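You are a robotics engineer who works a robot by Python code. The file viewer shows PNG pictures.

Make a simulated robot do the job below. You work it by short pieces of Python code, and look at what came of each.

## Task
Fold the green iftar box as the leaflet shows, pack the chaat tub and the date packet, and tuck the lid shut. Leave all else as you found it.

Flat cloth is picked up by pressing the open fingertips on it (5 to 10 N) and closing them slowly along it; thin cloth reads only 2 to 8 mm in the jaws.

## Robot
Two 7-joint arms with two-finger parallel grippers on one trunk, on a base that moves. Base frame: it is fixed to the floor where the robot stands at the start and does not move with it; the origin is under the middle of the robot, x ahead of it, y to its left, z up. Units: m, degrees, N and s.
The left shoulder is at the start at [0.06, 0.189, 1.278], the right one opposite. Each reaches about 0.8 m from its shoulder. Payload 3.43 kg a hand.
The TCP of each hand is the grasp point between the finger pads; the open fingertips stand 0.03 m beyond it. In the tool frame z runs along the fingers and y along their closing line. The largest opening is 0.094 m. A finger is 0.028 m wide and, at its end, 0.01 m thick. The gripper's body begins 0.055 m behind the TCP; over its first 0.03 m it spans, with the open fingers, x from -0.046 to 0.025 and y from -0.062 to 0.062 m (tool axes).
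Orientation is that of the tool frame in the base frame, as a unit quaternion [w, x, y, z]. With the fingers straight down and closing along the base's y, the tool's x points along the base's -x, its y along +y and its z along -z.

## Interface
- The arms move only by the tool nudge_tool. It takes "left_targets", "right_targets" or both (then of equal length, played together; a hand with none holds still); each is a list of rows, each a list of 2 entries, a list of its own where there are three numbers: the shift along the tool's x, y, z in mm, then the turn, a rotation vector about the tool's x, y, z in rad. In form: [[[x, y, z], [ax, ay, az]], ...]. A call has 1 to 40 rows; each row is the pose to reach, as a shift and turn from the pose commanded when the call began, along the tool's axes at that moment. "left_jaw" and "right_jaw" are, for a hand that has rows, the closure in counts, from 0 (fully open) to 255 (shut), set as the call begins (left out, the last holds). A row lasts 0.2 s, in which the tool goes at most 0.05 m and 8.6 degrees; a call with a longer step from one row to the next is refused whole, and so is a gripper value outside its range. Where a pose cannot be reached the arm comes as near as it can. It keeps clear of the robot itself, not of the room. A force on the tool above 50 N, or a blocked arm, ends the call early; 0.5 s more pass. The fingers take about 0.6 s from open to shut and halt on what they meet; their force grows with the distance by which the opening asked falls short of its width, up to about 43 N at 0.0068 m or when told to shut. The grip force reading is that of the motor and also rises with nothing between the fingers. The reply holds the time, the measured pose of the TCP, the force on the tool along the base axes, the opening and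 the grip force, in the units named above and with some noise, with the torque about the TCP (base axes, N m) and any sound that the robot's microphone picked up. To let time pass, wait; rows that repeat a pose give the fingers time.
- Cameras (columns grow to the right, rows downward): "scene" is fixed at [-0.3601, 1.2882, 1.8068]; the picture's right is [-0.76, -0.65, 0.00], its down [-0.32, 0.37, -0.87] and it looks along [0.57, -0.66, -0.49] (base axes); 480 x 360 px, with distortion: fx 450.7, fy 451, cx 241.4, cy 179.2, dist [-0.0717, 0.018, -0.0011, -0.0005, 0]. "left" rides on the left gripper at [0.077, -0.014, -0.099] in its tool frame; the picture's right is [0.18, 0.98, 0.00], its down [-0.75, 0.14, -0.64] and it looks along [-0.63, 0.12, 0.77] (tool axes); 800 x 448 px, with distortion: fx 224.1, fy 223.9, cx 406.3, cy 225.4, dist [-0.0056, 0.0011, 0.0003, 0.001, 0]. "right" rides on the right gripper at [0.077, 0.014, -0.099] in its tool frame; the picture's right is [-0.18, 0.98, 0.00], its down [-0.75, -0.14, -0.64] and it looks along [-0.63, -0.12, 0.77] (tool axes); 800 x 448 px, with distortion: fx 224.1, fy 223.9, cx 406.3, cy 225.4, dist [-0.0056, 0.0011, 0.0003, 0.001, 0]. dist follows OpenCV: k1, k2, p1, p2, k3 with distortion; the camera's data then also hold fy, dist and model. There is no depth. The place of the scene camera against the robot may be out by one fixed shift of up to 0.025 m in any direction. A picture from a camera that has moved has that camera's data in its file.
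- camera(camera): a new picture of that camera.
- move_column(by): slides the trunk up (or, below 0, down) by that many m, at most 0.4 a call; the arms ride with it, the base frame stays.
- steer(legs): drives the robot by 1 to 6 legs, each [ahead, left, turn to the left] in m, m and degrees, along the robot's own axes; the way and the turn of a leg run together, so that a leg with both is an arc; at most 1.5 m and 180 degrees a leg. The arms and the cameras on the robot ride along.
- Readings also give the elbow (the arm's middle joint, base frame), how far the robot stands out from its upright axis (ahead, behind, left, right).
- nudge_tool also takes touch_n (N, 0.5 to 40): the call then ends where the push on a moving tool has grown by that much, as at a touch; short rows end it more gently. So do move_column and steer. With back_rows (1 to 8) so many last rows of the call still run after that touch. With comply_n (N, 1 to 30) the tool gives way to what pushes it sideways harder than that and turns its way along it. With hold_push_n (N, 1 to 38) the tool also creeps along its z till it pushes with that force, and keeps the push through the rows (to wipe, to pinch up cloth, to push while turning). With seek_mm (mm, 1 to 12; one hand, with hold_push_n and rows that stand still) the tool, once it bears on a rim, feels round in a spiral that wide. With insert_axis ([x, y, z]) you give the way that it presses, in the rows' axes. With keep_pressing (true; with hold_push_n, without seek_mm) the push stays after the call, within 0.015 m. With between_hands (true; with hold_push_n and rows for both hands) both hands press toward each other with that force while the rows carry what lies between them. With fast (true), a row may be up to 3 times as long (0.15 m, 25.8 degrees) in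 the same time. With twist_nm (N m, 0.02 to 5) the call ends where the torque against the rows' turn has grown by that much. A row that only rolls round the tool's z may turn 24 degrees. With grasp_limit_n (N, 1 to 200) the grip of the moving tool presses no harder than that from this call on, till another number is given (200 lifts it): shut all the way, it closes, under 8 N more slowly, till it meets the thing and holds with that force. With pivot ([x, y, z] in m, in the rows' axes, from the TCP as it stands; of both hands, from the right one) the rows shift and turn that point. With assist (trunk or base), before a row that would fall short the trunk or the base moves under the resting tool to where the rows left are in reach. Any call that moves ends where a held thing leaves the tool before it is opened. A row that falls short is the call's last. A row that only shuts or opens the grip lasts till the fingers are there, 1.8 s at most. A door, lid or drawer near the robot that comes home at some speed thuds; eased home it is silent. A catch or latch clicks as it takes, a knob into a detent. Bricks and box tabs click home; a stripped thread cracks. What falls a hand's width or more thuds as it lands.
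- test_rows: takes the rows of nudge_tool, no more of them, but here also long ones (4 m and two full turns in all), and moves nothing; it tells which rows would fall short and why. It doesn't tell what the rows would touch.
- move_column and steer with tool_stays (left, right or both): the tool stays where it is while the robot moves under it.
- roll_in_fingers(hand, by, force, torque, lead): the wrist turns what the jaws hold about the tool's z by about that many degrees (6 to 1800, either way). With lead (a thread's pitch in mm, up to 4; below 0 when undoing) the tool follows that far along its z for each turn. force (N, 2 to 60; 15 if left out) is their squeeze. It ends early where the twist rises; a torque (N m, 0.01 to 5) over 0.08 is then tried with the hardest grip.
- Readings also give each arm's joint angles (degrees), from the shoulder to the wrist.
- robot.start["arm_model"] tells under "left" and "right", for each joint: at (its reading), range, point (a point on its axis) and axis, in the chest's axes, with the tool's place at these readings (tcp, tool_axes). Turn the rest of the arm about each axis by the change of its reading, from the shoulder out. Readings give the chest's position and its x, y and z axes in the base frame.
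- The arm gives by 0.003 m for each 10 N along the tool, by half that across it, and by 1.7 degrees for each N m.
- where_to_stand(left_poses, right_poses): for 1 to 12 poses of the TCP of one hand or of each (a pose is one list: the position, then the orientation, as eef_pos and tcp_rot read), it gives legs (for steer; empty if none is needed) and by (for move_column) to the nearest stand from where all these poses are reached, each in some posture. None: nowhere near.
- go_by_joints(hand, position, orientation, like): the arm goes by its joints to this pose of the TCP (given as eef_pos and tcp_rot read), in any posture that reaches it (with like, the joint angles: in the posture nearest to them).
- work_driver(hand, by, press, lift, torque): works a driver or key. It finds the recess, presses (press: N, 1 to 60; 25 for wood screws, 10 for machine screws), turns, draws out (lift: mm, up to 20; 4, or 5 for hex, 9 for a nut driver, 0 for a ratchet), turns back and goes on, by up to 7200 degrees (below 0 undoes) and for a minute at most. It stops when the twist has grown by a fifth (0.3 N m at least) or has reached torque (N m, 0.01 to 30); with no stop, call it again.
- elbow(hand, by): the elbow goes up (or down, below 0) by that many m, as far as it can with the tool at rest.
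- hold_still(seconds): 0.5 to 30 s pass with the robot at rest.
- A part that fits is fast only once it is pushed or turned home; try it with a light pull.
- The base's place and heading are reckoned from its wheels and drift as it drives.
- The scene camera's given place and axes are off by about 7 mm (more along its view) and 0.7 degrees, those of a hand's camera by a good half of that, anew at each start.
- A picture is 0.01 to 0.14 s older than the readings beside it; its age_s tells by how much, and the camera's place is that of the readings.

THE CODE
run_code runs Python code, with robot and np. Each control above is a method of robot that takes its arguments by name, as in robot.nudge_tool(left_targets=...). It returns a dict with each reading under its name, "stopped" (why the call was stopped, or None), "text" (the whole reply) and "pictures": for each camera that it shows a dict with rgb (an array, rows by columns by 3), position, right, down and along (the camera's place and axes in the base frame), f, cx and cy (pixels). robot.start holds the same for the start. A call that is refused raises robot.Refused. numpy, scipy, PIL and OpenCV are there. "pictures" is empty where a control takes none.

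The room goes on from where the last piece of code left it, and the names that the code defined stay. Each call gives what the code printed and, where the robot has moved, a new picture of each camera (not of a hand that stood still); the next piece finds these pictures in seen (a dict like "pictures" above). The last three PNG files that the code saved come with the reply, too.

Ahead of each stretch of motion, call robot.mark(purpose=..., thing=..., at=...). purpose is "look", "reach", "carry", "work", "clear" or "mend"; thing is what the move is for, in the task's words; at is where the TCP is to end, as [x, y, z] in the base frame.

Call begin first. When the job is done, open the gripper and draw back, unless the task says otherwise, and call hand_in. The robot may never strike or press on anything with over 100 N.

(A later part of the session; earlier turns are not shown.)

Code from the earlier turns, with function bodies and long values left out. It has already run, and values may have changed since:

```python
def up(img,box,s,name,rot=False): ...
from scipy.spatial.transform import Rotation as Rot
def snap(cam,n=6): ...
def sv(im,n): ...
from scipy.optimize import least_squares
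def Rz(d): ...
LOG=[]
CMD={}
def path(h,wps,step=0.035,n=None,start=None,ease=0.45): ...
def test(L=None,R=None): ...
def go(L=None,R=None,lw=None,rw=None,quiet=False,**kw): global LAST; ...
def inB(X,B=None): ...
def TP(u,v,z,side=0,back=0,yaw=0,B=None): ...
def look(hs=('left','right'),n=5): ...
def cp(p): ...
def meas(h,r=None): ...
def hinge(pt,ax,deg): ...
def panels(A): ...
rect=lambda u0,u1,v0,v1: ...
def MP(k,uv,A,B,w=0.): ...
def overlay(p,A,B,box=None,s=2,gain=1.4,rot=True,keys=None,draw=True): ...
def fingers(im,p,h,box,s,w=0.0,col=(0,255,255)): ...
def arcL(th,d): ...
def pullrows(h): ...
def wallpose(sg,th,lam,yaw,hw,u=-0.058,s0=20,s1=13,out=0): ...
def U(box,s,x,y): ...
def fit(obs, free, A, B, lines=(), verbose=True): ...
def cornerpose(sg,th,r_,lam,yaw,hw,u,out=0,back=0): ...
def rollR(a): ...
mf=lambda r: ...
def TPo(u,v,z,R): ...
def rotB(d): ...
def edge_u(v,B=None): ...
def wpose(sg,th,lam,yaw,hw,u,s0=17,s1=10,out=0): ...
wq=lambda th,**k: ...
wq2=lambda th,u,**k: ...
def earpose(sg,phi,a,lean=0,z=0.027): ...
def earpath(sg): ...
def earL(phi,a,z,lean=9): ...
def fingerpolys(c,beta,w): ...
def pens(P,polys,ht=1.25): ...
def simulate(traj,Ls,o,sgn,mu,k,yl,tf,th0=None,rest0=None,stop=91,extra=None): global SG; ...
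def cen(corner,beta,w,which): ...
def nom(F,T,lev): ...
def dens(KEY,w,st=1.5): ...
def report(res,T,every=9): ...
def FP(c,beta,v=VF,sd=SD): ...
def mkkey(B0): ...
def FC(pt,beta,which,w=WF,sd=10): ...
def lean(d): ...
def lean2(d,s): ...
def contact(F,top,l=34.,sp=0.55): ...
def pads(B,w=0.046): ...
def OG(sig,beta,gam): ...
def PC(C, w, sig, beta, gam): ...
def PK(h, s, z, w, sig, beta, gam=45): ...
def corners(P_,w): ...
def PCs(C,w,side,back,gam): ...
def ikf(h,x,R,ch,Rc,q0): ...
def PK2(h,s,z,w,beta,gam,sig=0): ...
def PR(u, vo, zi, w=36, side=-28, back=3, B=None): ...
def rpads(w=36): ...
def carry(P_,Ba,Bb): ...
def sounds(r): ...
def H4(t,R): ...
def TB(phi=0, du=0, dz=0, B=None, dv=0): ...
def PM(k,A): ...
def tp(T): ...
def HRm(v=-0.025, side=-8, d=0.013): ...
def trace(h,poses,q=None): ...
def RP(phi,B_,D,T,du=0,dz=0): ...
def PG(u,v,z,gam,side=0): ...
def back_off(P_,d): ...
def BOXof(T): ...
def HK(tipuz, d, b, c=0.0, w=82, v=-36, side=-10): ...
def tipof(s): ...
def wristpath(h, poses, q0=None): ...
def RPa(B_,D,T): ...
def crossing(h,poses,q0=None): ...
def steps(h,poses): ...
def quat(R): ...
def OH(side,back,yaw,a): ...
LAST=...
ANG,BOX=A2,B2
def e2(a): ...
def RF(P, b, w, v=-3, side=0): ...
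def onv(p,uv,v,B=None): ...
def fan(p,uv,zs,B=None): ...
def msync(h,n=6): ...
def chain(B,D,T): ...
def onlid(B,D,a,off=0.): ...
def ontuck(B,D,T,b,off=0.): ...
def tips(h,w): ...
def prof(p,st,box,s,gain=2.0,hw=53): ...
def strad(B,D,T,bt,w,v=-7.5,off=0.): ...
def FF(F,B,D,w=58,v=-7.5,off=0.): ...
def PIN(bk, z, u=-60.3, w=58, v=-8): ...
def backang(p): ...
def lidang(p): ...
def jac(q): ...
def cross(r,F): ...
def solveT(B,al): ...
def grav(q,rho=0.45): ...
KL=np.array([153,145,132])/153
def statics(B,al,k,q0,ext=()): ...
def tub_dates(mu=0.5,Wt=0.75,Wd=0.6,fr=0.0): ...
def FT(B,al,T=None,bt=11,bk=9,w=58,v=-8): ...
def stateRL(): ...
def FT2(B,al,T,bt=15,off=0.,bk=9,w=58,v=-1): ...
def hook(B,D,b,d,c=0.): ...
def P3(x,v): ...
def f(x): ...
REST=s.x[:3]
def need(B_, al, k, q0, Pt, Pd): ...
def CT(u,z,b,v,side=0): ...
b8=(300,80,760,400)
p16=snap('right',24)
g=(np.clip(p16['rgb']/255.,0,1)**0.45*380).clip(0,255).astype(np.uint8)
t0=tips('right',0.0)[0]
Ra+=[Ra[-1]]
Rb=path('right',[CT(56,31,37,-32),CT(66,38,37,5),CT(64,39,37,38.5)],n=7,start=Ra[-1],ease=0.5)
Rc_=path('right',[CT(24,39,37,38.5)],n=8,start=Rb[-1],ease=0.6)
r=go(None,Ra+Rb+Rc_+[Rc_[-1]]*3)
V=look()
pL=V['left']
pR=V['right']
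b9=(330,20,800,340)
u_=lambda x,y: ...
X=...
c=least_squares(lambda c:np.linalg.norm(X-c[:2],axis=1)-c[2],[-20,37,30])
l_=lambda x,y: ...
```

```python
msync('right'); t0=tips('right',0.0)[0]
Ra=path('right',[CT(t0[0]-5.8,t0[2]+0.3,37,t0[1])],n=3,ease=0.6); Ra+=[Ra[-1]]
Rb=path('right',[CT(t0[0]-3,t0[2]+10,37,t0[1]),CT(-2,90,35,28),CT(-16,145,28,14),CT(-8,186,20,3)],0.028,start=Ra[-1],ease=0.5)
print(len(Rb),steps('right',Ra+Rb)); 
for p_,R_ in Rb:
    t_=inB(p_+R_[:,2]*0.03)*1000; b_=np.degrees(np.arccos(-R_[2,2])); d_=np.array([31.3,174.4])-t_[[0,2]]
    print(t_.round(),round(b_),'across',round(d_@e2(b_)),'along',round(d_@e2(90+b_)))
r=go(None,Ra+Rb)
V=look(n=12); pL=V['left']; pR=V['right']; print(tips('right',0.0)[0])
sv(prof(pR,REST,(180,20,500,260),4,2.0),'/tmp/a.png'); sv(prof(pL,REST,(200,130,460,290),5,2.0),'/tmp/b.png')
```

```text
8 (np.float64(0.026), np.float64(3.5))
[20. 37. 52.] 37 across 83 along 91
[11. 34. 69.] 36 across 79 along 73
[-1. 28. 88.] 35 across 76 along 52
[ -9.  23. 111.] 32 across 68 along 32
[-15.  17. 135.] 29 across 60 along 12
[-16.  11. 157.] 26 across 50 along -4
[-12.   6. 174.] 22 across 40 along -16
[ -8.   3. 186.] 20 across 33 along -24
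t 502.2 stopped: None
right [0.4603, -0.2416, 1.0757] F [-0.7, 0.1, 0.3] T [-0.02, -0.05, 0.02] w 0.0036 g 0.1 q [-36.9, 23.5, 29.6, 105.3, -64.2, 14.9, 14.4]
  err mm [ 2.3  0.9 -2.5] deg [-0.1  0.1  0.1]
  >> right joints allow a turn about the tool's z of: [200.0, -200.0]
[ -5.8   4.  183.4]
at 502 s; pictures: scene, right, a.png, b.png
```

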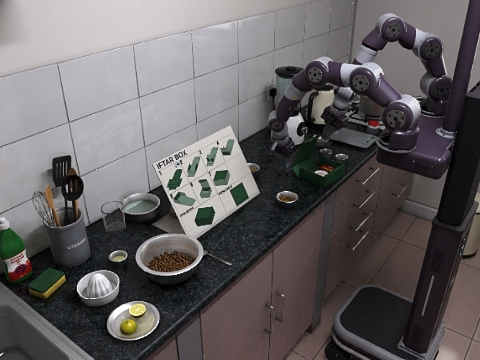

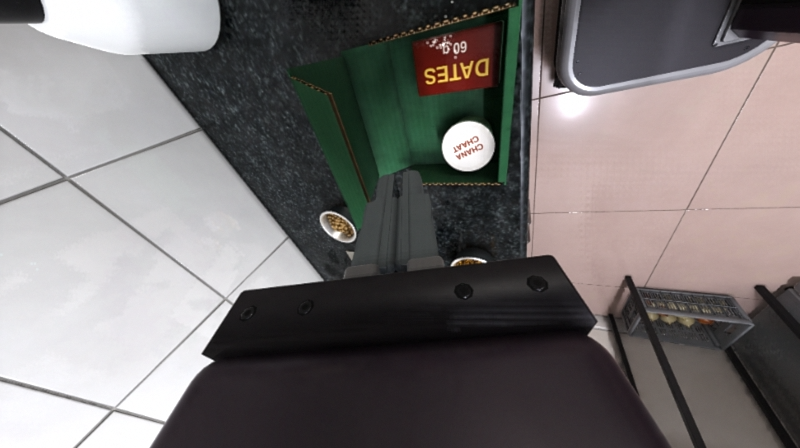

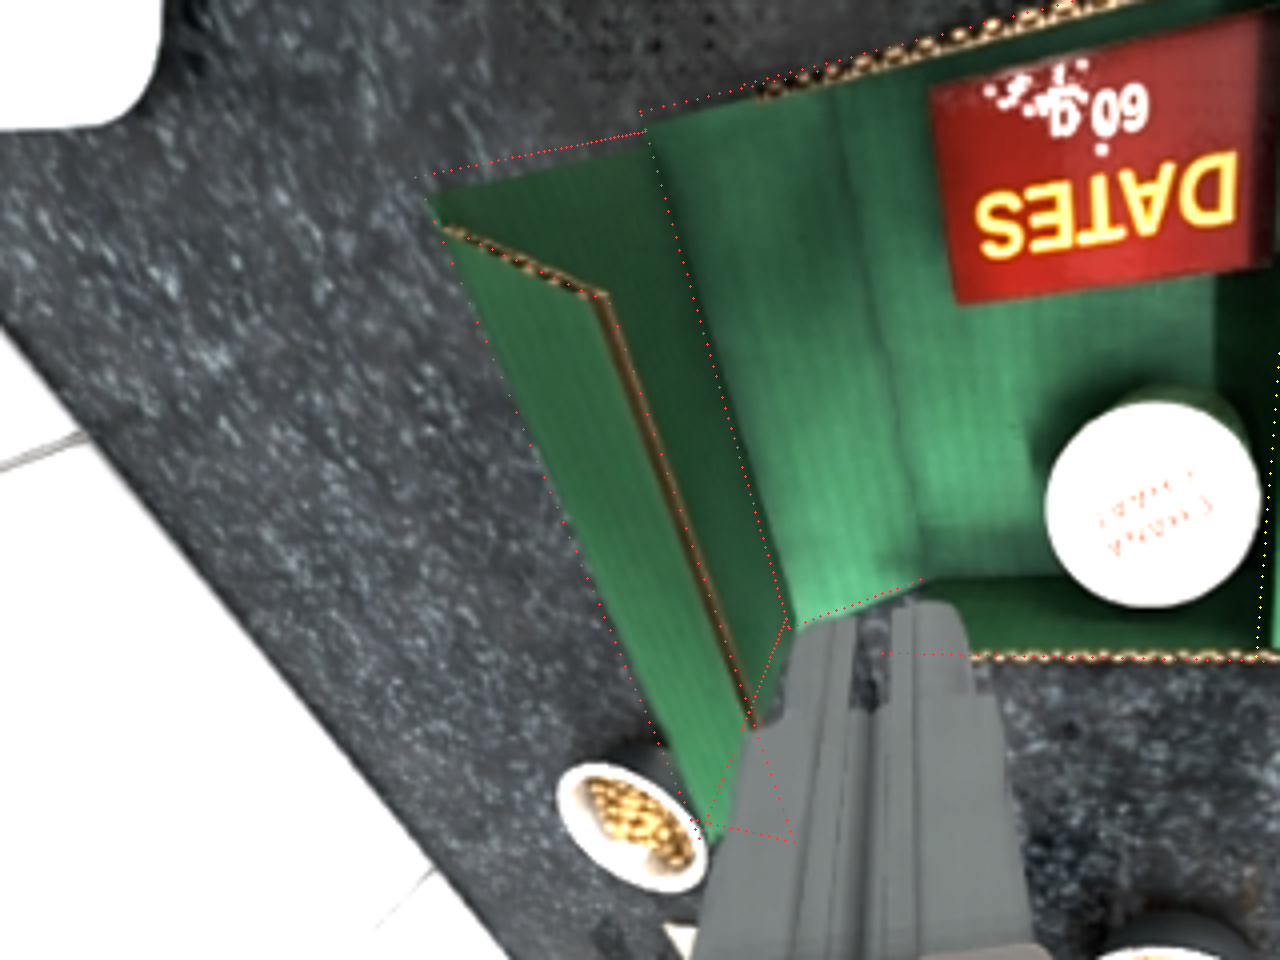

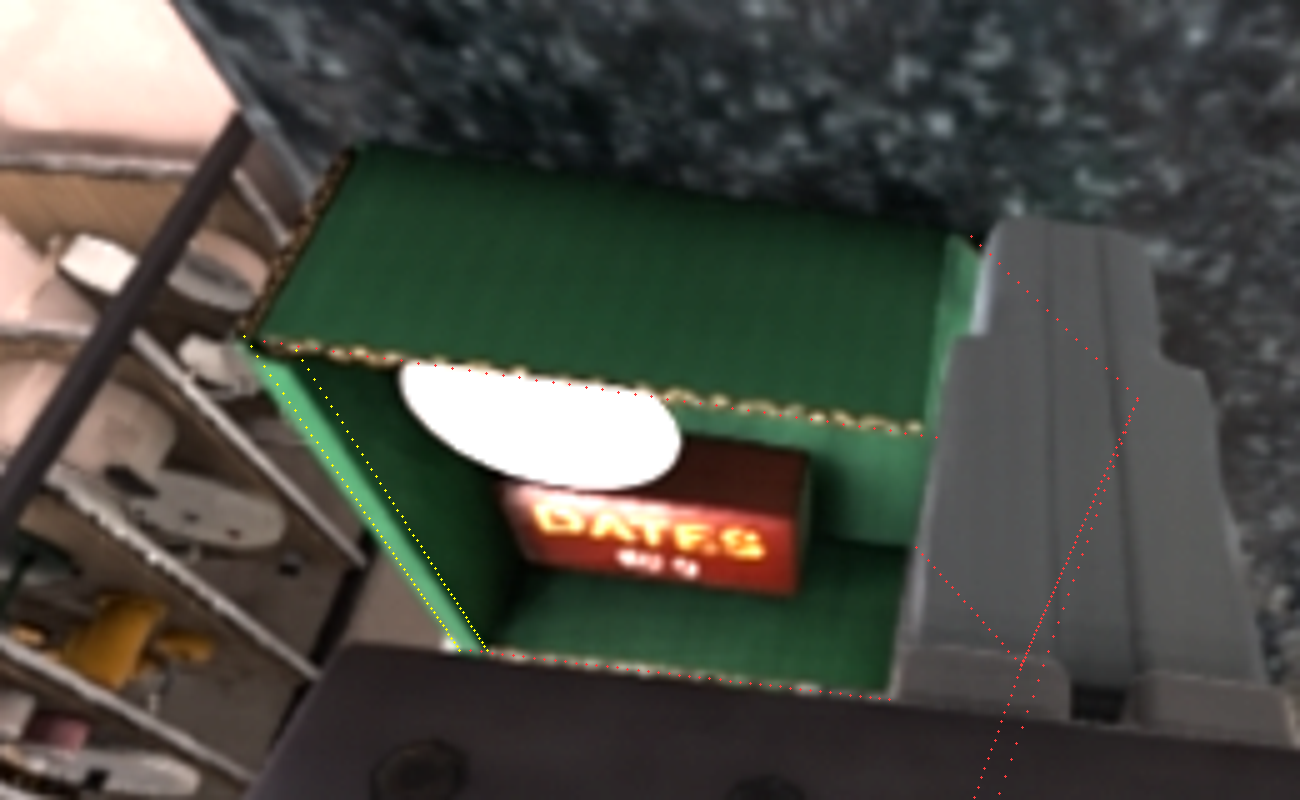

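```python
p16=snap('right',30); p16['hand']='right'; g=(np.clip(p16['rgb']/255.,0,1)**0.55*300).clip(0,255).astype(np.uint8); b10=(430,0,540,195); up(g,b10,6,'/tmp/a.png')
im=p16['rgb'].astype(float)
for row in (35,50,65,80,140,146,152,175):
    print(row,[tuple(im[row,c].round().astype(int)[:2].tolist()) for c in range(490,510)])
```

```text
35 [(71, 32), (68, 32), (64, 31), (57, 29), (43, 22), (33, 17), (27, 14), (22, 11), (19, 10), (16, 10), (12, 9), (14, 19), (30, 40), (10, 20), (0, 6), (0, 6), (4, 21), (26, 52), (41, 76), (43, 84)]
50 [(71, 31), (66, 28), (57, 24), (46, 20), (35, 16), (28, 14), (23, 11), (18, 7), (14, 5), (11, 7), (18, 22), (37, 46), (9, 18), (0, 5), (0, 7), (12, 28), (31, 59), (42, 79), (44, 86), (43, 88)]
65 [(68, 25), (64, 25), (52, 20), (37, 13), (26, 8), (21, 6), (18, 5), (15, 4), (13, 7), (16, 17), (27, 34), (8, 15), (0, 6), (0, 6), (4, 22), (30, 58), (44, 82), (47, 91), (46, 92), (46, 92)]
80 [(75, 25), (65, 22), (48, 16), (33, 10), (24, 8), (20, 6), (17, 5), (14, 7), (14, 13), (19, 23), (5, 11), (1, 7), (1, 11), (8, 25), (28, 56), (45, 83), (46, 89), (46, 92), (46, 94), (46, 93)]
140 [(195, 192), (188, 185), (183, 180), (172, 171), (74, 76), (5, 9), (1, 6), (2, 8), (0, 9), (1, 16), (21, 47), (42, 79), (48, 92), (46, 94), (46, 95), (47, 96), (47, 96), (48, 95), (51, 92), (45, 75)]
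146 [(192, 189), (183, 180), (175, 172), (168, 166), (118, 117), (40, 41), (0, 3), (1, 7), (0, 9), (8, 26), (31, 61), (48, 88), (47, 93), (46, 93), (46, 95), (47, 95), (46, 94), (48, 93), (49, 86), (34, 58)]
152 [(191, 188), (188, 185), (180, 178), (103, 102), (27, 28), (0, 1), (1, 5), (0, 6), (0, 11), (16, 37), (40, 74), (49, 92), (49, 96), (48, 97), (48, 98), (48, 98), (49, 96), (51, 94), (44, 76), (23, 40)]
175 [(5, 14), (4, 13), (4, 13), (4, 12), (3, 11), (2, 10), (0, 10), (5, 21), (26, 54), (45, 84), (47, 92), (47, 95), (47, 96), (47, 96), (48, 95), (52, 94), (46, 76), (40, 57), (48, 55), (37, 41)]
at 502 s; pictures: a.png
```

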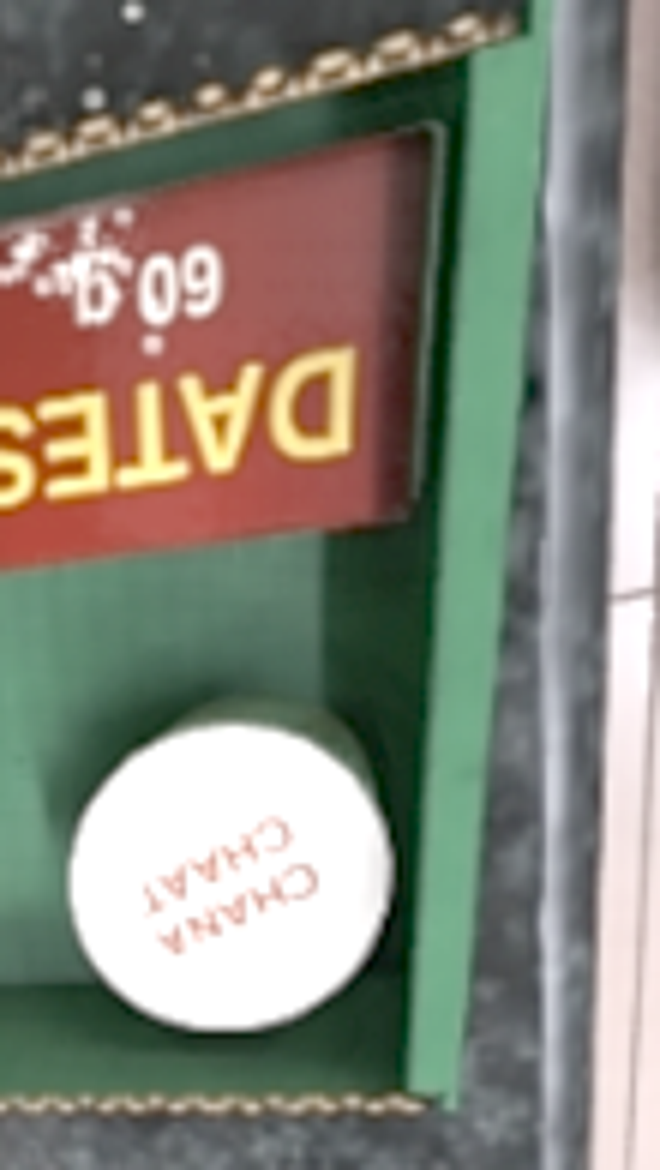

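```python
print(inB(cp(p16)['position'])*1000)
print('dates',fan(p16,[(502.5,35),(499.4,80)],[25]),'tub',fan(p16,[(494.4,146)],[38]),'wall',fan(p16,[(507,35),(503.7,80),(499.6,146),(497.8,175)],[55]))
```

```text
[-63.87186691 -69.66190954 298.73990482]
dates [[[-55.0, -58.3, 25.0], [-55.1, -23.9, 25.0]]] tub [[[-55.2, 37.2, 38.0]]] wall [[[-59.3, -59.0, 55.0], [-59.5, -28.4, 55.0], [-60.8, 30.4, 55.0], [-61.5, 63.8, 55.0]]]
at 502 s; pictures: none, as the robot has not moved
```

```python
BOX['c']=BOX['c']+(Rz(BOX['a'])@[-0.0020,0.0015,0])[:2]; BOX['a']+=0.9; du=Rz(BOX['a'])[:,0]
msync('right'); msync('left'); print(tips('right',0.076))
wps=[((68,193),16),((90,172),12),((94,140),10),(onlid(51,65,28),8),(onlid(58,72,29),4),(onlid(63,77,31),0),(onlid(67,81,34),-3)]
print([np.round(p) for p,_ in wps])
R=path('right',[RF(p,b_,76,-2) for p,b_ in wps],0.016,ease=0.3)
LB=TP(0.1065,0.0,0.022,38,0,-90)
L1=path('left',[TP(0.112,0.115,0.058,24,0,-90),TP(0.114,0.045,0.033,34,0,-90),LB],n=10,ease=0.4)
R=[CMD['right']]+R+[R[-1]]*3; L=[CMD['left']]*(len(R)-len(L1))+L1
print(len(R),steps('left',L),steps('right',R)); test(L,R)
robot.mark(purpose='work',thing='lid of the iftar box',at=R[-1][0].round(3).tolist())
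r=go(L,R,rw=0.076)
V=look(); pL=V['left']; pR=V['right']; print(tips('right',0.076),tips('left',0)[0],backang(pL))
sv(prof(pR,(67,81,52),(200,20,560,300),3.4),'/tmp/a.png'); sv(prof(pL,(67,81,52),(0,20,450,400),2.8),'/tmp/b.png')
```

```text
[array([ 32. ,   2.1, 196.4]), array([-39.5,   3. , 170.5])]
[array([ 68, 193]), array([ 90, 172]), array([ 94, 140]), array([ 60., 128.]), array([ 36., 119.]), array([ 21., 108.]), array([13., 98.])]
19 (np.float64(0.02), np.float64(2.8)) (np.float64(0.015), np.float64(2.4))
every row is in reach
t 506.8 stopped: None
left [0.5814, -0.234, 0.9084] F [-0.9, 0.0, 0.6] T [0.02, -0.01, 0.04] w 0.0 g 33.3 q [-5.9, 74.9, 22.2, 51.2, 56.0, 47.3, -134.4]
right [0.4488, -0.2468, 0.996] F [-0.4, 0.4, 0.4] T [0.0, 0.0, 0.01] w 0.0756 g 0.1 q [-29.3, 52.0, 5.7, 104.6, 5.2, 20.1, -60.5]
  err mm [ 0.3 -0.9 -0.6] deg [ 0.4  0.  -0.3]
  err mm [-0.8 -1.7  3.1] deg [ 0.2  0.  -0.3]
  >> left joints allow a turn about the tool's z of: [40.0, -310.0]
  >> right joints allow a turn about the tool's z of: [230.0, -110.0]
[array([ 12.1,  -3.8, 101.3]), array([-63.8,  -3.4, 105.3])] [106.7  -0.7  21.3] (np.float64(65.4), 114)
at 507 s; pictures: scene, right, left, a.png, b.png
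```

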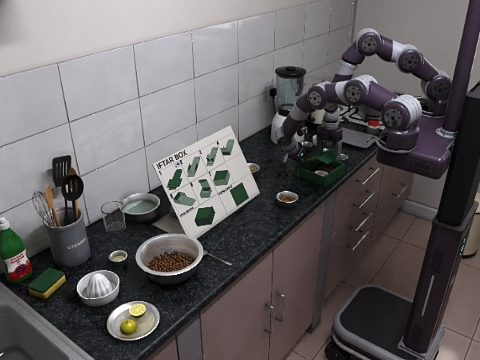

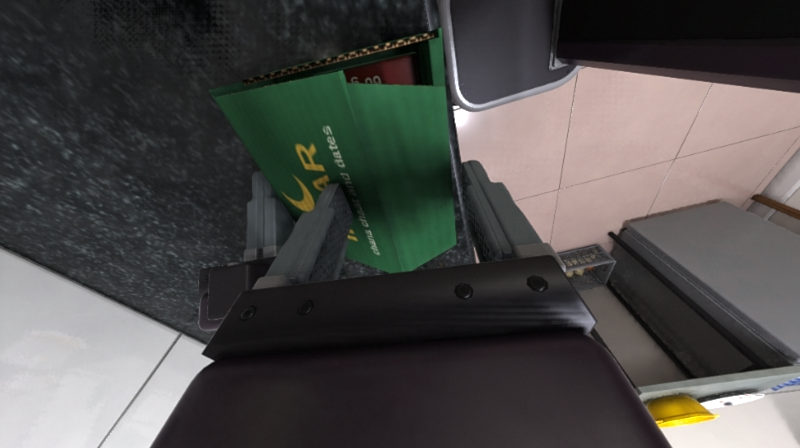

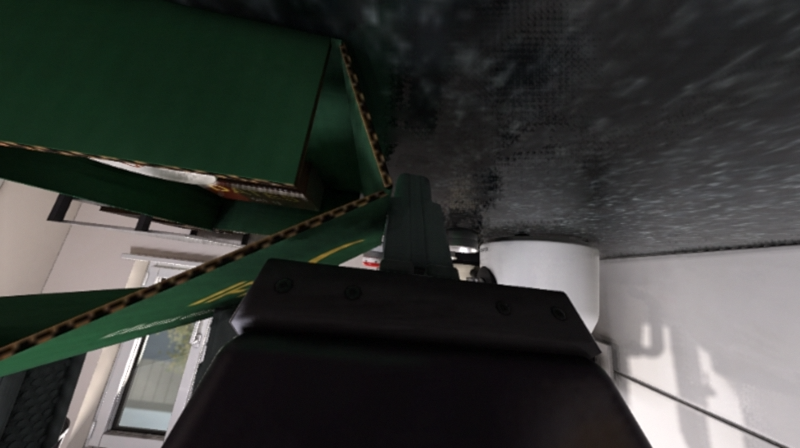

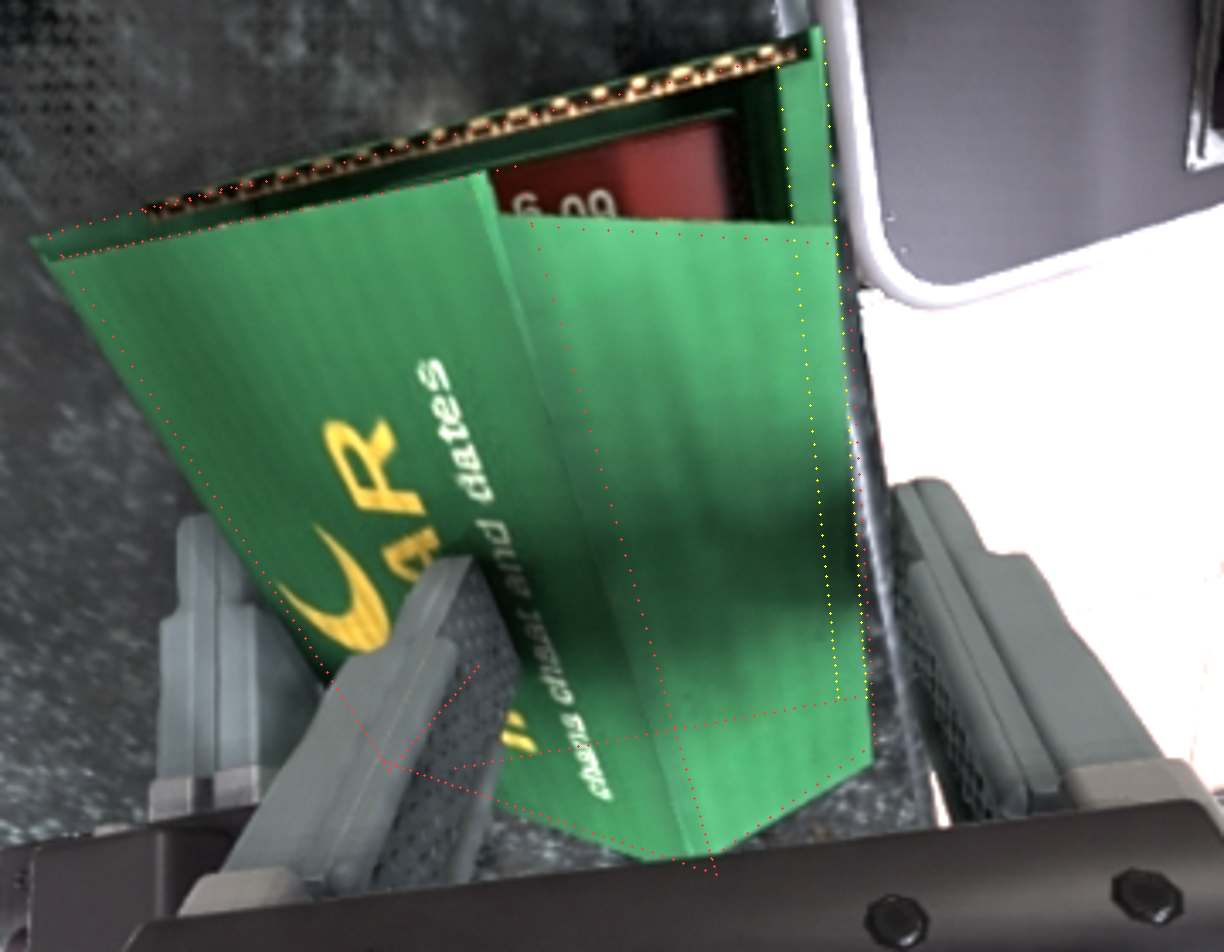

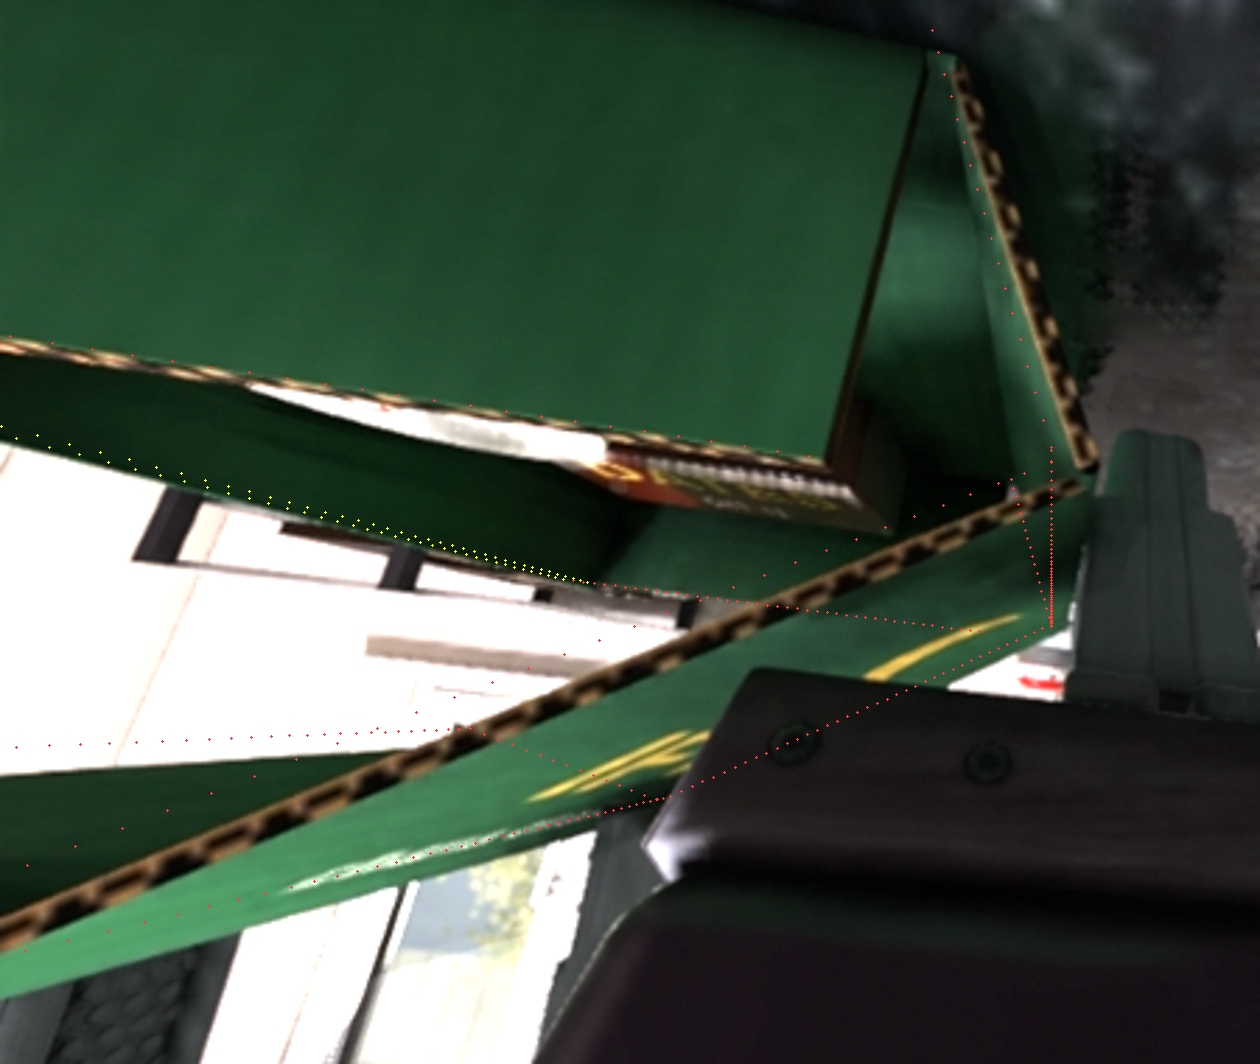

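```python
import inspect
V=look(); pL,pR=V['left'],V['right']; pS=snap('scene')
msync('right'); print(tips('right',0.076)); print(tips('left',0.0))
print(LAST['text'])
sv(prof(pL,(65,81,52),(0,0,800,448),1.6,1.6),'a.png'); sv(prof(pR,(65,81,52),(0,0,800,448),1.6,1.6),'b.png'); up(pS['rgb'],(0,0,480,360),2.5,'c.png')
try: print(backang(pL))
except Exception as e: print(e)
```

```text
[array([ 12.1,  -3.8, 101.3]), array([-63.8,  -3.4, 105.3])]
[array([106.7,  -0.7,  21.3]), array([106.7,  -0.7,  21.3])]
clock: 506.8
left_eef_pos: [0.5814, -0.234, 0.9084]
left_tcp_rot: [0.219, 0.691, 0.647, -0.236]
left_force: [-0.9, 0.0, 0.6]
left_wrist_torque: [0.02, -0.01, 0.04]
left_gripper_width: 0.0
left_grip_force: 33.3
left_joint angles: [-5.9, 74.9, 22.2, 51.2, 56.0, 47.3, -134.4]
left_elbow: [0.4142, -0.0953, 1.2811]
right_eef_pos: [0.4488, -0.2468, 0.996]
right_tcp_rot: [-0.018, -0.684, 0.729, 0.021]
right_force: [-0.4, 0.4, 0.4]
right_wrist_torque: [0.0, 0.0, 0.01]
right_gripper_width: 0.0756
right_grip_force: 0.1
right_joint angles: [-29.3, 52.0, 5.7, 104.6, 5.2, 20.1, -60.5]
right_elbow: [0.3584, -0.3095, 1.4507]
left joints allow a turn about the tool's z of: [40.0, -310.0]
right joints allow a turn about the tool's z of: [230.0, -110.0]
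trunk travel left (down, up): [-0.867, 0.123]
robot x, y, heading: [0.0565, -0.2595, 1.5]
stands out: [0.593, 0.239, 0.261, 0.278]
chest position: [0.0576, -0.2622, 1.2957]
chest axes: [[0.9996, 0.0266, -0.0024], [-0.0266, 0.9996, -0.0003], [0.0024, 0.0004, 1.0]]
(np.float64(65.4), 113)
at 507 s; pictures: a.png, b.png, c.png
```

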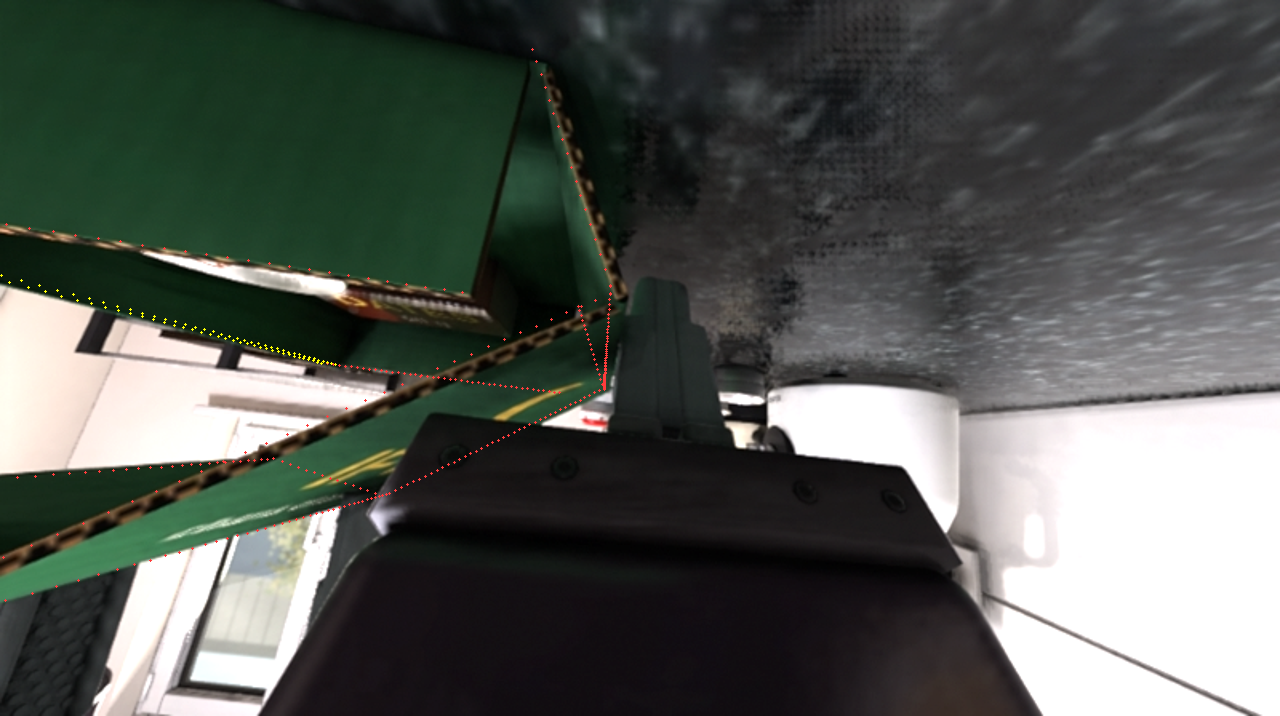

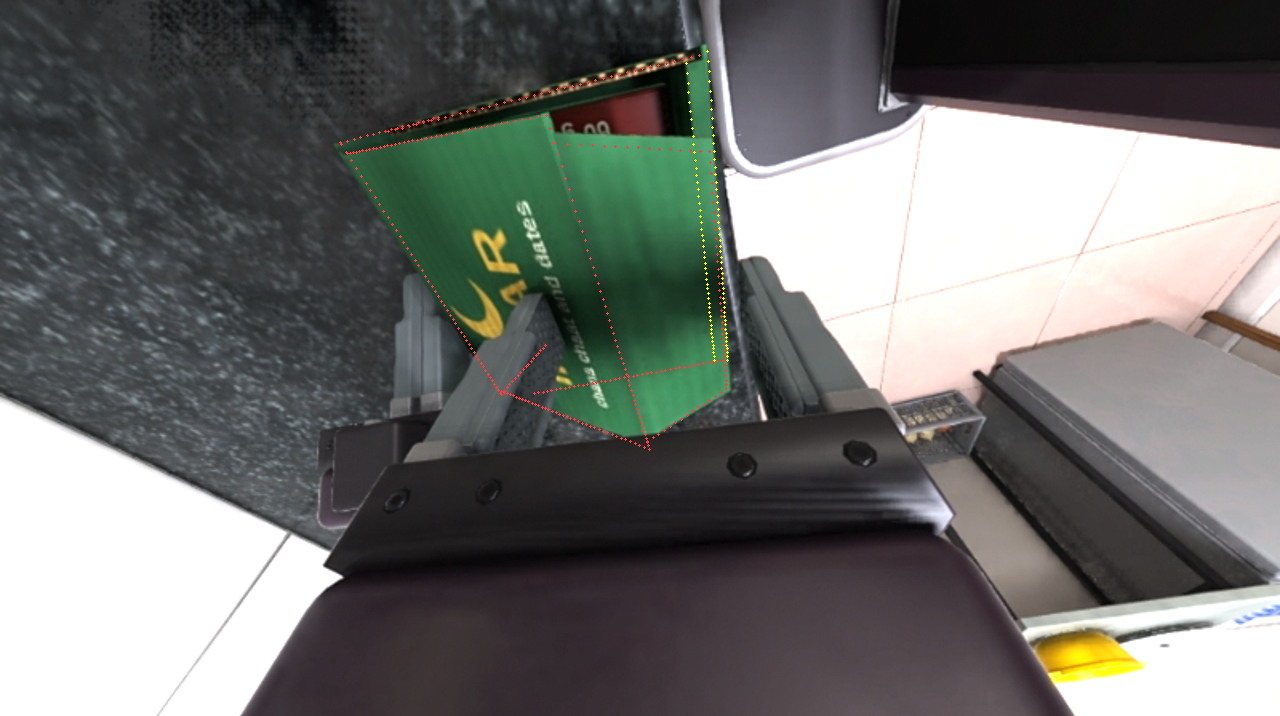

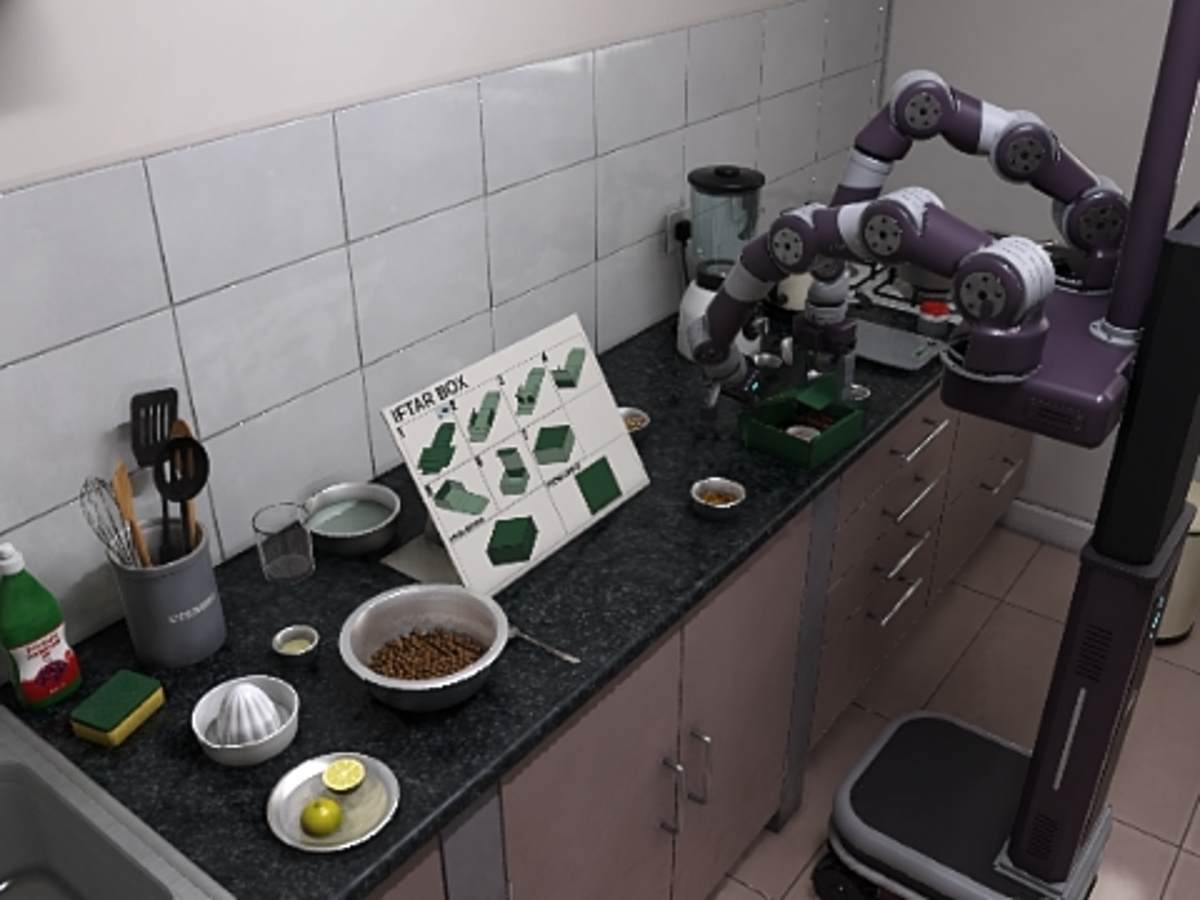

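```python
print(KL)
print([ (n,globals()[n]) for n in ('k','K','q0','SB') if n in globals()])
print(BOX)
for l in LOG[-40:]:
    t=np.array(l['right_eef_pos']); R_=Rot.from_quat(np.roll(l['right_tcp_rot'],-1)).as_matrix(); w=l['right_gripper_width']
    print(l.get('clock'),[(inB(t+R_[:,2]*0.03+sg*R_[:,1]*w/2)*1000).round(0)[[0,2]].tolist() for sg in (-1,1)],w,l['right_force'],l['stopped'])
```

```text
[1.         0.94771242 0.8627451 ]
[('k', 2.6), ('K', array([-67.25,  77.7 ])), ('q0', array([44, 54, 58])), ('SB', (array([ 0.56268594, -0.09477177,  0.97331541]), array([[ 7.20291693e-02,  9.97127908e-01, -2.34036958e-02],
       [ 9.48324995e-01, -7.57359505e-02, -3.08129469e-01],
       [-3.09016994e-01, -6.86155564e-17, -9.51056516e-01]])))]
{'c': array([ 0.47395819, -0.24625748]), 'a': np.float64(-3.4435094384779465), 'z': np.float64(0.8647837186526747)}
157.5 [[51.0, 197.0], [20.0, 180.0]] 0.0352 [-0.8, -0.5, 2.2] None
159.3 [[36.0, 189.0], [35.0, 188.0]] 0.0021 [0.0, -1.4, 2.6] None
161.9 [[163.0, 143.0], [162.0, 141.0]] 0.0021 [2.0, 0.4, 2.7] None
163.7 [[106.0, 237.0], [73.0, 164.0]] 0.08 [0.3, -0.2, -0.3] None
169.3 [[-50.0, 144.0], [-65.0, 148.0]] 0.0941 [0.6, 0.6, 0.0] None
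177.7 [[-15.0, 60.0], [-26.0, 60.0]] 0.0941 [-0.7, 0.0, 0.5] None
179.8 [[-14.0, 1.0], [-25.0, 1.0]] 0.0941 [0.6, 0.4, 0.5] None
181.8 [[-14.0, 1.0], [-24.0, 1.0]] 0.0847 [-0.4, -0.1, -0.2] None
187.4 [[29.0, 123.0], [-56.0, 123.0]] 0.0847 [0.5, -0.7, -1.0] None
193.2 [[76.0, 123.0], [-9.0, 123.0]] 0.0847 [0.0, -0.4, -0.5] None
197.3 [[62.0, 75.0], [-23.0, 74.0]] 0.0847 [0.5, 0.3, -0.5] None
199.1 [[64.0, 4.0], [-20.0, 4.0]] 0.0847 [0.5, 0.4, 0.4] None
202.6 [[213.0, 190.0], [123.0, 171.0]] 0.0923 [-0.6, 0.2, -0.8] None
207.3 [[1.0, 103.0], [-72.0, 87.0]] 0.0748 [1.2, -0.1, 0.4] None
209.8 [[-9.0, 88.0], [-90.0, 89.0]] 0.0815 [0.1, -0.4, 1.0] None
213.5 [[17.0, 86.0], [-40.0, 79.0]] 0.0576 [-1.0, 0.4, 1.5] None
217.0 [[-1.0, 76.0], [-55.0, 58.0]] 0.0576 [0.4, -1.0, 1.4] None
218.6 [[-2.0, 65.0], [-59.0, 54.0]] 0.0576 [-1.7, 2.0, 6.0] None
220.7 [[0.0, 54.0], [-58.0, 54.0]] 0.0576 [-1.5, -0.4, 8.8] None
222.0 [[-1.0, 53.0], [-58.0, 54.0]] 0.0576 [-1.9, -2.7, 11.1] None
228.1 [[1.0, 62.0], [-57.0, 63.0]] 0.0578 [-0.6, 0.1, -0.6] None
231.4 [[0.0, 50.0], [-57.0, 54.0]] 0.0577 [-2.7, -0.9, 13.4] None
273.9 [[-1.0, 63.0], [-57.0, 55.0]] 0.0575 [-1.9, -1.4, 6.2] None
275.8 [[-1.0, 64.0], [-57.0, 55.0]] 0.0575 [-1.6, -2.0, 6.2] None
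277.7 [[-1.0, 64.0], [-57.0, 55.0]] 0.0575 [-1.1, -1.9, 6.1] None
279.8 [[-1.0, 64.0], [-57.0, 55.0]] 0.0575 [-1.1, -2.5, 6.9] None
304.7 [[33.0, 98.0], [-23.0, 89.0]] 0.0575 [0.1, -0.2, 0.1] None
320.2 [[17.0, 61.0], [-39.0, 52.0]] 0.0575 [-1.4, -0.2, 0.2] None
323.4 [[29.0, 94.0], [-28.0, 85.0]] 0.0575 [0.2, 0.0, 1.0] None
327.7 [[0.0, 49.0], [-57.0, 53.0]] 0.0575 [-1.8, 4.1, 9.5] None
329.8 [[0.0, 64.0], [-57.0, 56.0]] 0.0575 [-0.7, 0.1, 5.6] None
397.5 [[0.0, 64.0], [-57.0, 56.0]] 0.0575 [-1.6, 0.4, 4.7] None
434.3 [[-1.0, 87.0], [-57.0, 73.0]] 0.0575 [-0.7, 0.5, -0.9] None
456.7 [[26.0, 77.0], [-59.0, 54.0]] 0.0881 [0.7, 0.1, 9.5] None
489.7 [[110.0, 203.0], [25.0, 180.0]] 0.0884 [0.7, 0.6, -0.2] None
492.5 [[77.0, 24.0], [74.0, 21.0]] 0.0035 [1.2, 0.7, 2.8] None
494.8 [[55.0, 23.0], [52.0, 21.0]] 0.0034 [0.6, 0.9, 1.3] None
499.3 [[28.0, 38.0], [25.0, 36.0]] 0.0033 [1.6, 0.5, 3.5] None
502.2 [[-2.0, 183.0], [-5.0, 182.0]] 0.0036 [-0.7, 0.1, 0.3] None
506.8 [[11.0, 99.0], [-64.0, 103.0]] 0.0756 [-0.4, 0.4, 0.4] None
at 507 s; pictures: none, as the robot has not moved
```

```python
from scipy.optimize import minimize
def fing(P,bk,w):
    # rectangles of both fingers in (u,z): inner tip, outer tip, upward direction
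    y=e2(bk); n=e2(bk+90); P=np.array(P,float); F=P-w*y
    return [(P,P+10*y,n),(F,F-10*y,n)]
def contacts(q,fg):
    HB,HD,C,Tp=jac(q); B,D,T=q; out={}
    for fi,(a,b,n) in enumerate(fg):
        for pi,p in enumerate((a,b)):
            for nm,(o,ang,L) in (('lid',(HD,B+D,123)),('tuck',(C,B+D+T,46))):
                s=(p-o)@e2(ang); g=(p-o)@e2(ang-90)-1.0
                if 0<s<L and -4<g<3: out[(fi,pi,nm)]=(g,s)
        t=(b-a)/10
        for nm,p in (('C',C),('Tp',Tp)):
            x=(p-a)@t; h=(p-a)@n
            if 0.5<h<60 and -4<x<4: out[(fi,'pad',nm)]=(-x-1.0,h)
    return out
def simu(q,q0,traj,mu=1.0,k=2.6,Bmin=65,kc=8.,verbose=5):
    q=np.array(q,float); q0=np.array(q0,float); prev=contacts(q,fing(*traj[0])); N={}
    for i,tr in enumerate(traj):
        fg=fing(*tr)
        for it in range(3):
            def E(x):
                e=(0.5*k*KL*(x-q0)**2).sum()*np.pi/180-(g_*x).sum()*np.pi/180
                e+=0.5*kc*(min(0,x[0]-Bmin)*0.9)**2
                for key,(g,s) in contacts(x,fg).items():
                    e+=0.5*kc*min(g,0)**2
                    if key in prev and key in N: e+=mu*N[key]*np.sqrt((s-prev[key][1])**2+0.02**2)
                return e
            g_=grav(q); r=minimize(E,q,method='Nelder-Mead',options=dict(xatol=2e-3,fatol=1e-5,initial_simplex=np.vstack([q,q+0.3*np.eye(3)]))); q=r.x
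            Nn={key:-kc*g for key,(g,s) in contacts(q,fg).items() if g<0}
            N={key:0.5*N.get(key,v)+0.5*v for key,v in Nn.items()}
        prev=contacts(q,fg); q0=np.maximum(q0,0.49*q)
        if i%verbose==0 or i==len(traj)-1: print(i,np.round(tr[0],1),round(tr[1],1),round(tr[2],1),'q',q.round(1),'al',round(180-q[0]-q[1],1),'tip',chain(*q)[2].round(0),{key:(round(v,1),round(prev[key][1])) for key,v in N.items()})
    return q,q0
def lin(keys,n=12):
    out=[]
    for a,b in zip(keys,keys[1:]):
        for t in np.arange(n)/n: out.append(tuple((1-t)*np.array(x,float)+t*np.array(y,float) for x,y in zip(a,b)))
    out.append(tuple(np.array(x,float) for x in keys[-1])); return [(a,float(b),float(c)) for a,b,c in out]
def ctr(c,bk,w): return (np.array(c)+w/2*e2(bk),bk,w)
for T in (55,65,80,95,110,123):
    print(T,strad(65,86,T,33,46)[1])
```

```text
55 (array([-48.1,  95.5]), array([ -2.6, 101.6]), 17.2, np.float64(7.6), array([-59.4,  88.9]))
65 (array([-45.3,  90.4]), array([ -0.4, 100.4]), 19.6, np.float64(12.5), array([-55.3,  82. ]))
80 (array([-39.6,  84. ]), array([ 4.3, 97.8]), 25.0, np.float64(17.4), array([-47. ,  73.3]))
95 (array([-32.4,  79.3]), array([11.2, 93.9]), 32.9, np.float64(18.6), array([-36.8,  67. ]))
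110 (array([-24.2,  76.6]), array([20.1, 89. ]), 43.0, np.float64(15.7), array([-25.2,  63.6]))
123 (array([-16.7,  76. ]), array([28.5, 84.4]), 52.7, np.float64(10.4), array([-14.8,  63.1]))
at 507 s; pictures: none, as the robot has not moved
```

```python
def S(B,D,T,bt,w):
    i=strad(B,D,T,bt,w)[1]; return (i[1],i[3],w)
import time
keys=[((12.1,101.3),-3,76),((14,97.5),-6,76)]
c=np.array(keys[-1][0])-38*e2(-6); keys.append(ctr(c,-6,46))
keys+=[S(65,86.5,T,33,46) for T in (55,65,80,95,110,124)]
for mu in (0.6,1.1):
    t0=time.time(); print('mu',mu); simu((65,81,52),(45,60,52),lin(keys,10),mu=mu,verbose=5); print(time.time()-t0)
```

```text
mu 0.6
0 [ 12.1 101.3] -3.0 76.0 q [65.  81.7 52.2] al 33.3 tip [-57. 102.] {(0, 0, 'lid'): (np.float64(0.5), 93)}
5 [13.  99.4] -4.5 76.0 q [65.  82.4 52.2] al 32.6 tip [-57. 100.] {(0, 0, 'lid'): (np.float64(0.5), 91)}
10 [14.  97.5] -6.0 76.0 q [65.  83.1 52.2] al 31.9 tip [-58.  98.] {(0, 0, 'lid'): (np.float64(0.6), 90)}
15 [ 6.5 98.3] -6.0 61.0 q [70.  79.7 52.2] al 30.3 tip [-64.  96.] {(0, 0, 'lid'): (np.float64(0.4), 92)}
20 [-0.9 99.1] -6.0 46.0 q [70.7 80.7 52.2] al 28.6 tip [-66.  92.] {(0, 0, 'lid'): (np.float64(0.4), 98)}
25 [-2.  99.9] 1.0 46.0 q [69.3 82.  53.5] al 28.6 tip [-64.  91.] {(0, 0, 'lid'): (np.float64(0.3), 100), (1, 0, 'tuck'): (np.float64(0.1), 28)}
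30 [ -3.  100.8] 8.1 46.0 q [66.2 85.2 56.6] al 28.6 tip [-60.  87.] {(0, 0, 'lid'): (np.float64(0.1), 105), (1, 0, 'tuck'): (np.float64(0.3), 32)}
35 [ -2.  100.2] 10.6 46.0 q [65.  86.6 59.5] al 28.4 tip [-58.  84.] {(1, 0, 'tuck'): (np.float64(0.5), 33)}
40 [-0.9 99.6] 13.0 46.0 q [64.9 86.7 64.3] al 28.3 tip [-56.  81.] {(1, 0, 'tuck'): (np.float64(0.8), 33)}
45 [ 1.5 98.3] 15.4 46.0 q [64.8 86.7 71.8] al 28.4 tip [-52.  76.] {(1, 0, 'tuck'): (np.float64(1.3), 33)}
50 [ 3.9 97. ] 17.9 46.0 q [64.8 86.9 78.9] al 28.3 tip [-48.  72.] {(1, 0, 'tuck'): (np.float64(1.8), 33)}
55 [ 7.4 95.2] 18.5 46.0 q [64.7 86.9 86.4] al 28.5 tip [-43.  69.] {(1, 0, 'tuck'): (np.float64(2.3), 33)}
60 [10.8 93.3] 19.1 46.0 q [64.6 87.  93.6] al 28.3 tip [-38.  66.] {(1, 0, 'tuck'): (np.float64(2.8), 33)}
65 [15.2 90.8] 17.6 46.0 q [ 64.5  87.  100.9] al 28.5 tip [-32.  64.] {(0, 0, 'lid'): (np.float64(0.1), 86), (1, 0, 'tuck'): (np.float64(3.3), 33)}
70 [19.7 88.4] 16.2 46.0 q [ 64.5  87.1 108.3] al 28.4 tip [-26.  62.] {(1, 0, 'tuck'): (np.float64(3.8), 33)}
75 [24.2 86. ] 13.3 46.0 q [ 64.4  87.1 114.9] al 28.6 tip [-21.  62.] {(0, 0, 'lid'): (np.float64(1.2), 75), (1, 0, 'tuck'): (np.float64(4.1), 33)}
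80 [28.8 83.5] 10.4 46.0 q [ 64.3  87.1 121.9] al 28.6 tip [-15.  62.] {(0, 0, 'lid'): (np.float64(0.9), 70), (1, 0, 'tuck'): (np.float64(4.3), 33)}
5.349639177322388
mu 1.1
0 [ 12.1 101.3] -3.0 76.0 q [65.  81.7 52.2] al 33.3 tip [-57. 102.] {(0, 0, 'lid'): (np.float64(0.5), 93)}
5 [13.  99.4] -4.5 76.0 q [64.9 82.5 52.2] al 32.6 tip [-57. 100.] {(0, 0, 'lid'): (np.float64(0.5), 91)}
10 [14.  97.5] -6.0 76.0 q [64.9 83.2 52.2] al 31.9 tip [-58.  98.] {(0, 0, 'lid'): (np.float64(0.6), 90)}
15 [ 6.5 98.3] -6.0 61.0 q [71.8 77.7 52.2] al 30.5 tip [-65.  97.] {(0, 0, 'lid'): (np.float64(0.4), 90)}
20 [-0.9 99.1] -6.0 46.0 q [72.6 78.7 52.2] al 28.8 tip [-67.  93.] {(0, 0, 'lid'): (np.float64(0.4), 96)}
25 [-2.  99.9] 1.0 46.0 q [69.7 81.7 54. ] al 28.6 tip [-64.  90.] {(0, 0, 'lid'): (np.float64(0.2), 100), (1, 0, 'tuck'): (np.float64(0.1), 28)}
30 [ -3.  100.8] 8.1 46.0 q [66.8 85.1 56.1] al 28.2 tip [-61.  87.] {(1, 0, 'tuck'): (np.float64(0.3), 31)}
35 [ -2.  100.2] 10.6 46.0 q [65.2 87.1 57.8] al 27.7 tip [-59.  84.] {(1, 0, 'tuck'): (np.float64(0.4), 31)}
40 [-0.9 99.6] 13.0 46.0 q [64.9 87.5 62.3] al 27.6 tip [-57.  80.] {(1, 0, 'tuck'): (np.float64(0.7), 31)}
45 [ 1.5 98.3] 15.4 46.0 q [64.8 87.4 70.3] al 27.8 tip [-53.  76.] {(1, 0, 'tuck'): (np.float64(1.3), 31)}
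50 [ 3.9 97. ] 17.9 46.0 q [64.8 87.6 77.8] al 27.7 tip [-49.  71.] {(1, 0, 'tuck'): (np.float64(1.8), 31)}
55 [ 7.4 95.2] 18.5 46.0 q [64.7 87.5 85.6] al 27.8 tip [-44.  68.] {(1, 0, 'tuck'): (np.float64(2.4), 31)}
60 [10.8 93.3] 19.1 46.0 q [64.6 87.7 93. ] al 27.7 tip [-38.  65.] {(1, 0, 'tuck'): (np.float64(2.9), 31)}
65 [15.2 90.8] 17.6 46.0 q [ 64.5  87.6 100.7] al 27.8 tip [-32.  63.] {(1, 0, 'tuck'): (np.float64(3.5), 31)}
70 [19.7 88.4] 16.2 46.0 q [ 64.4  87.8 108.3] al 27.7 tip [-26.  61.] {(1, 0, 'tuck'): (np.float64(4.0), 31)}
75 [24.2 86. ] 13.3 46.0 q [ 64.4  87.7 115.4] al 27.9 tip [-21.  61.] {(1, 0, 'tuck'): (np.float64(4.2), 31)}
80 [28.8 83.5] 10.4 46.0 q [ 64.3  87.9 122.7] al 27.8 tip [-15.  61.] {(1, 0, 'tuck'): (np.float64(4.5), 31)}
4.63537859916687
at 507 s; pictures: none, as the robot has not moved
```

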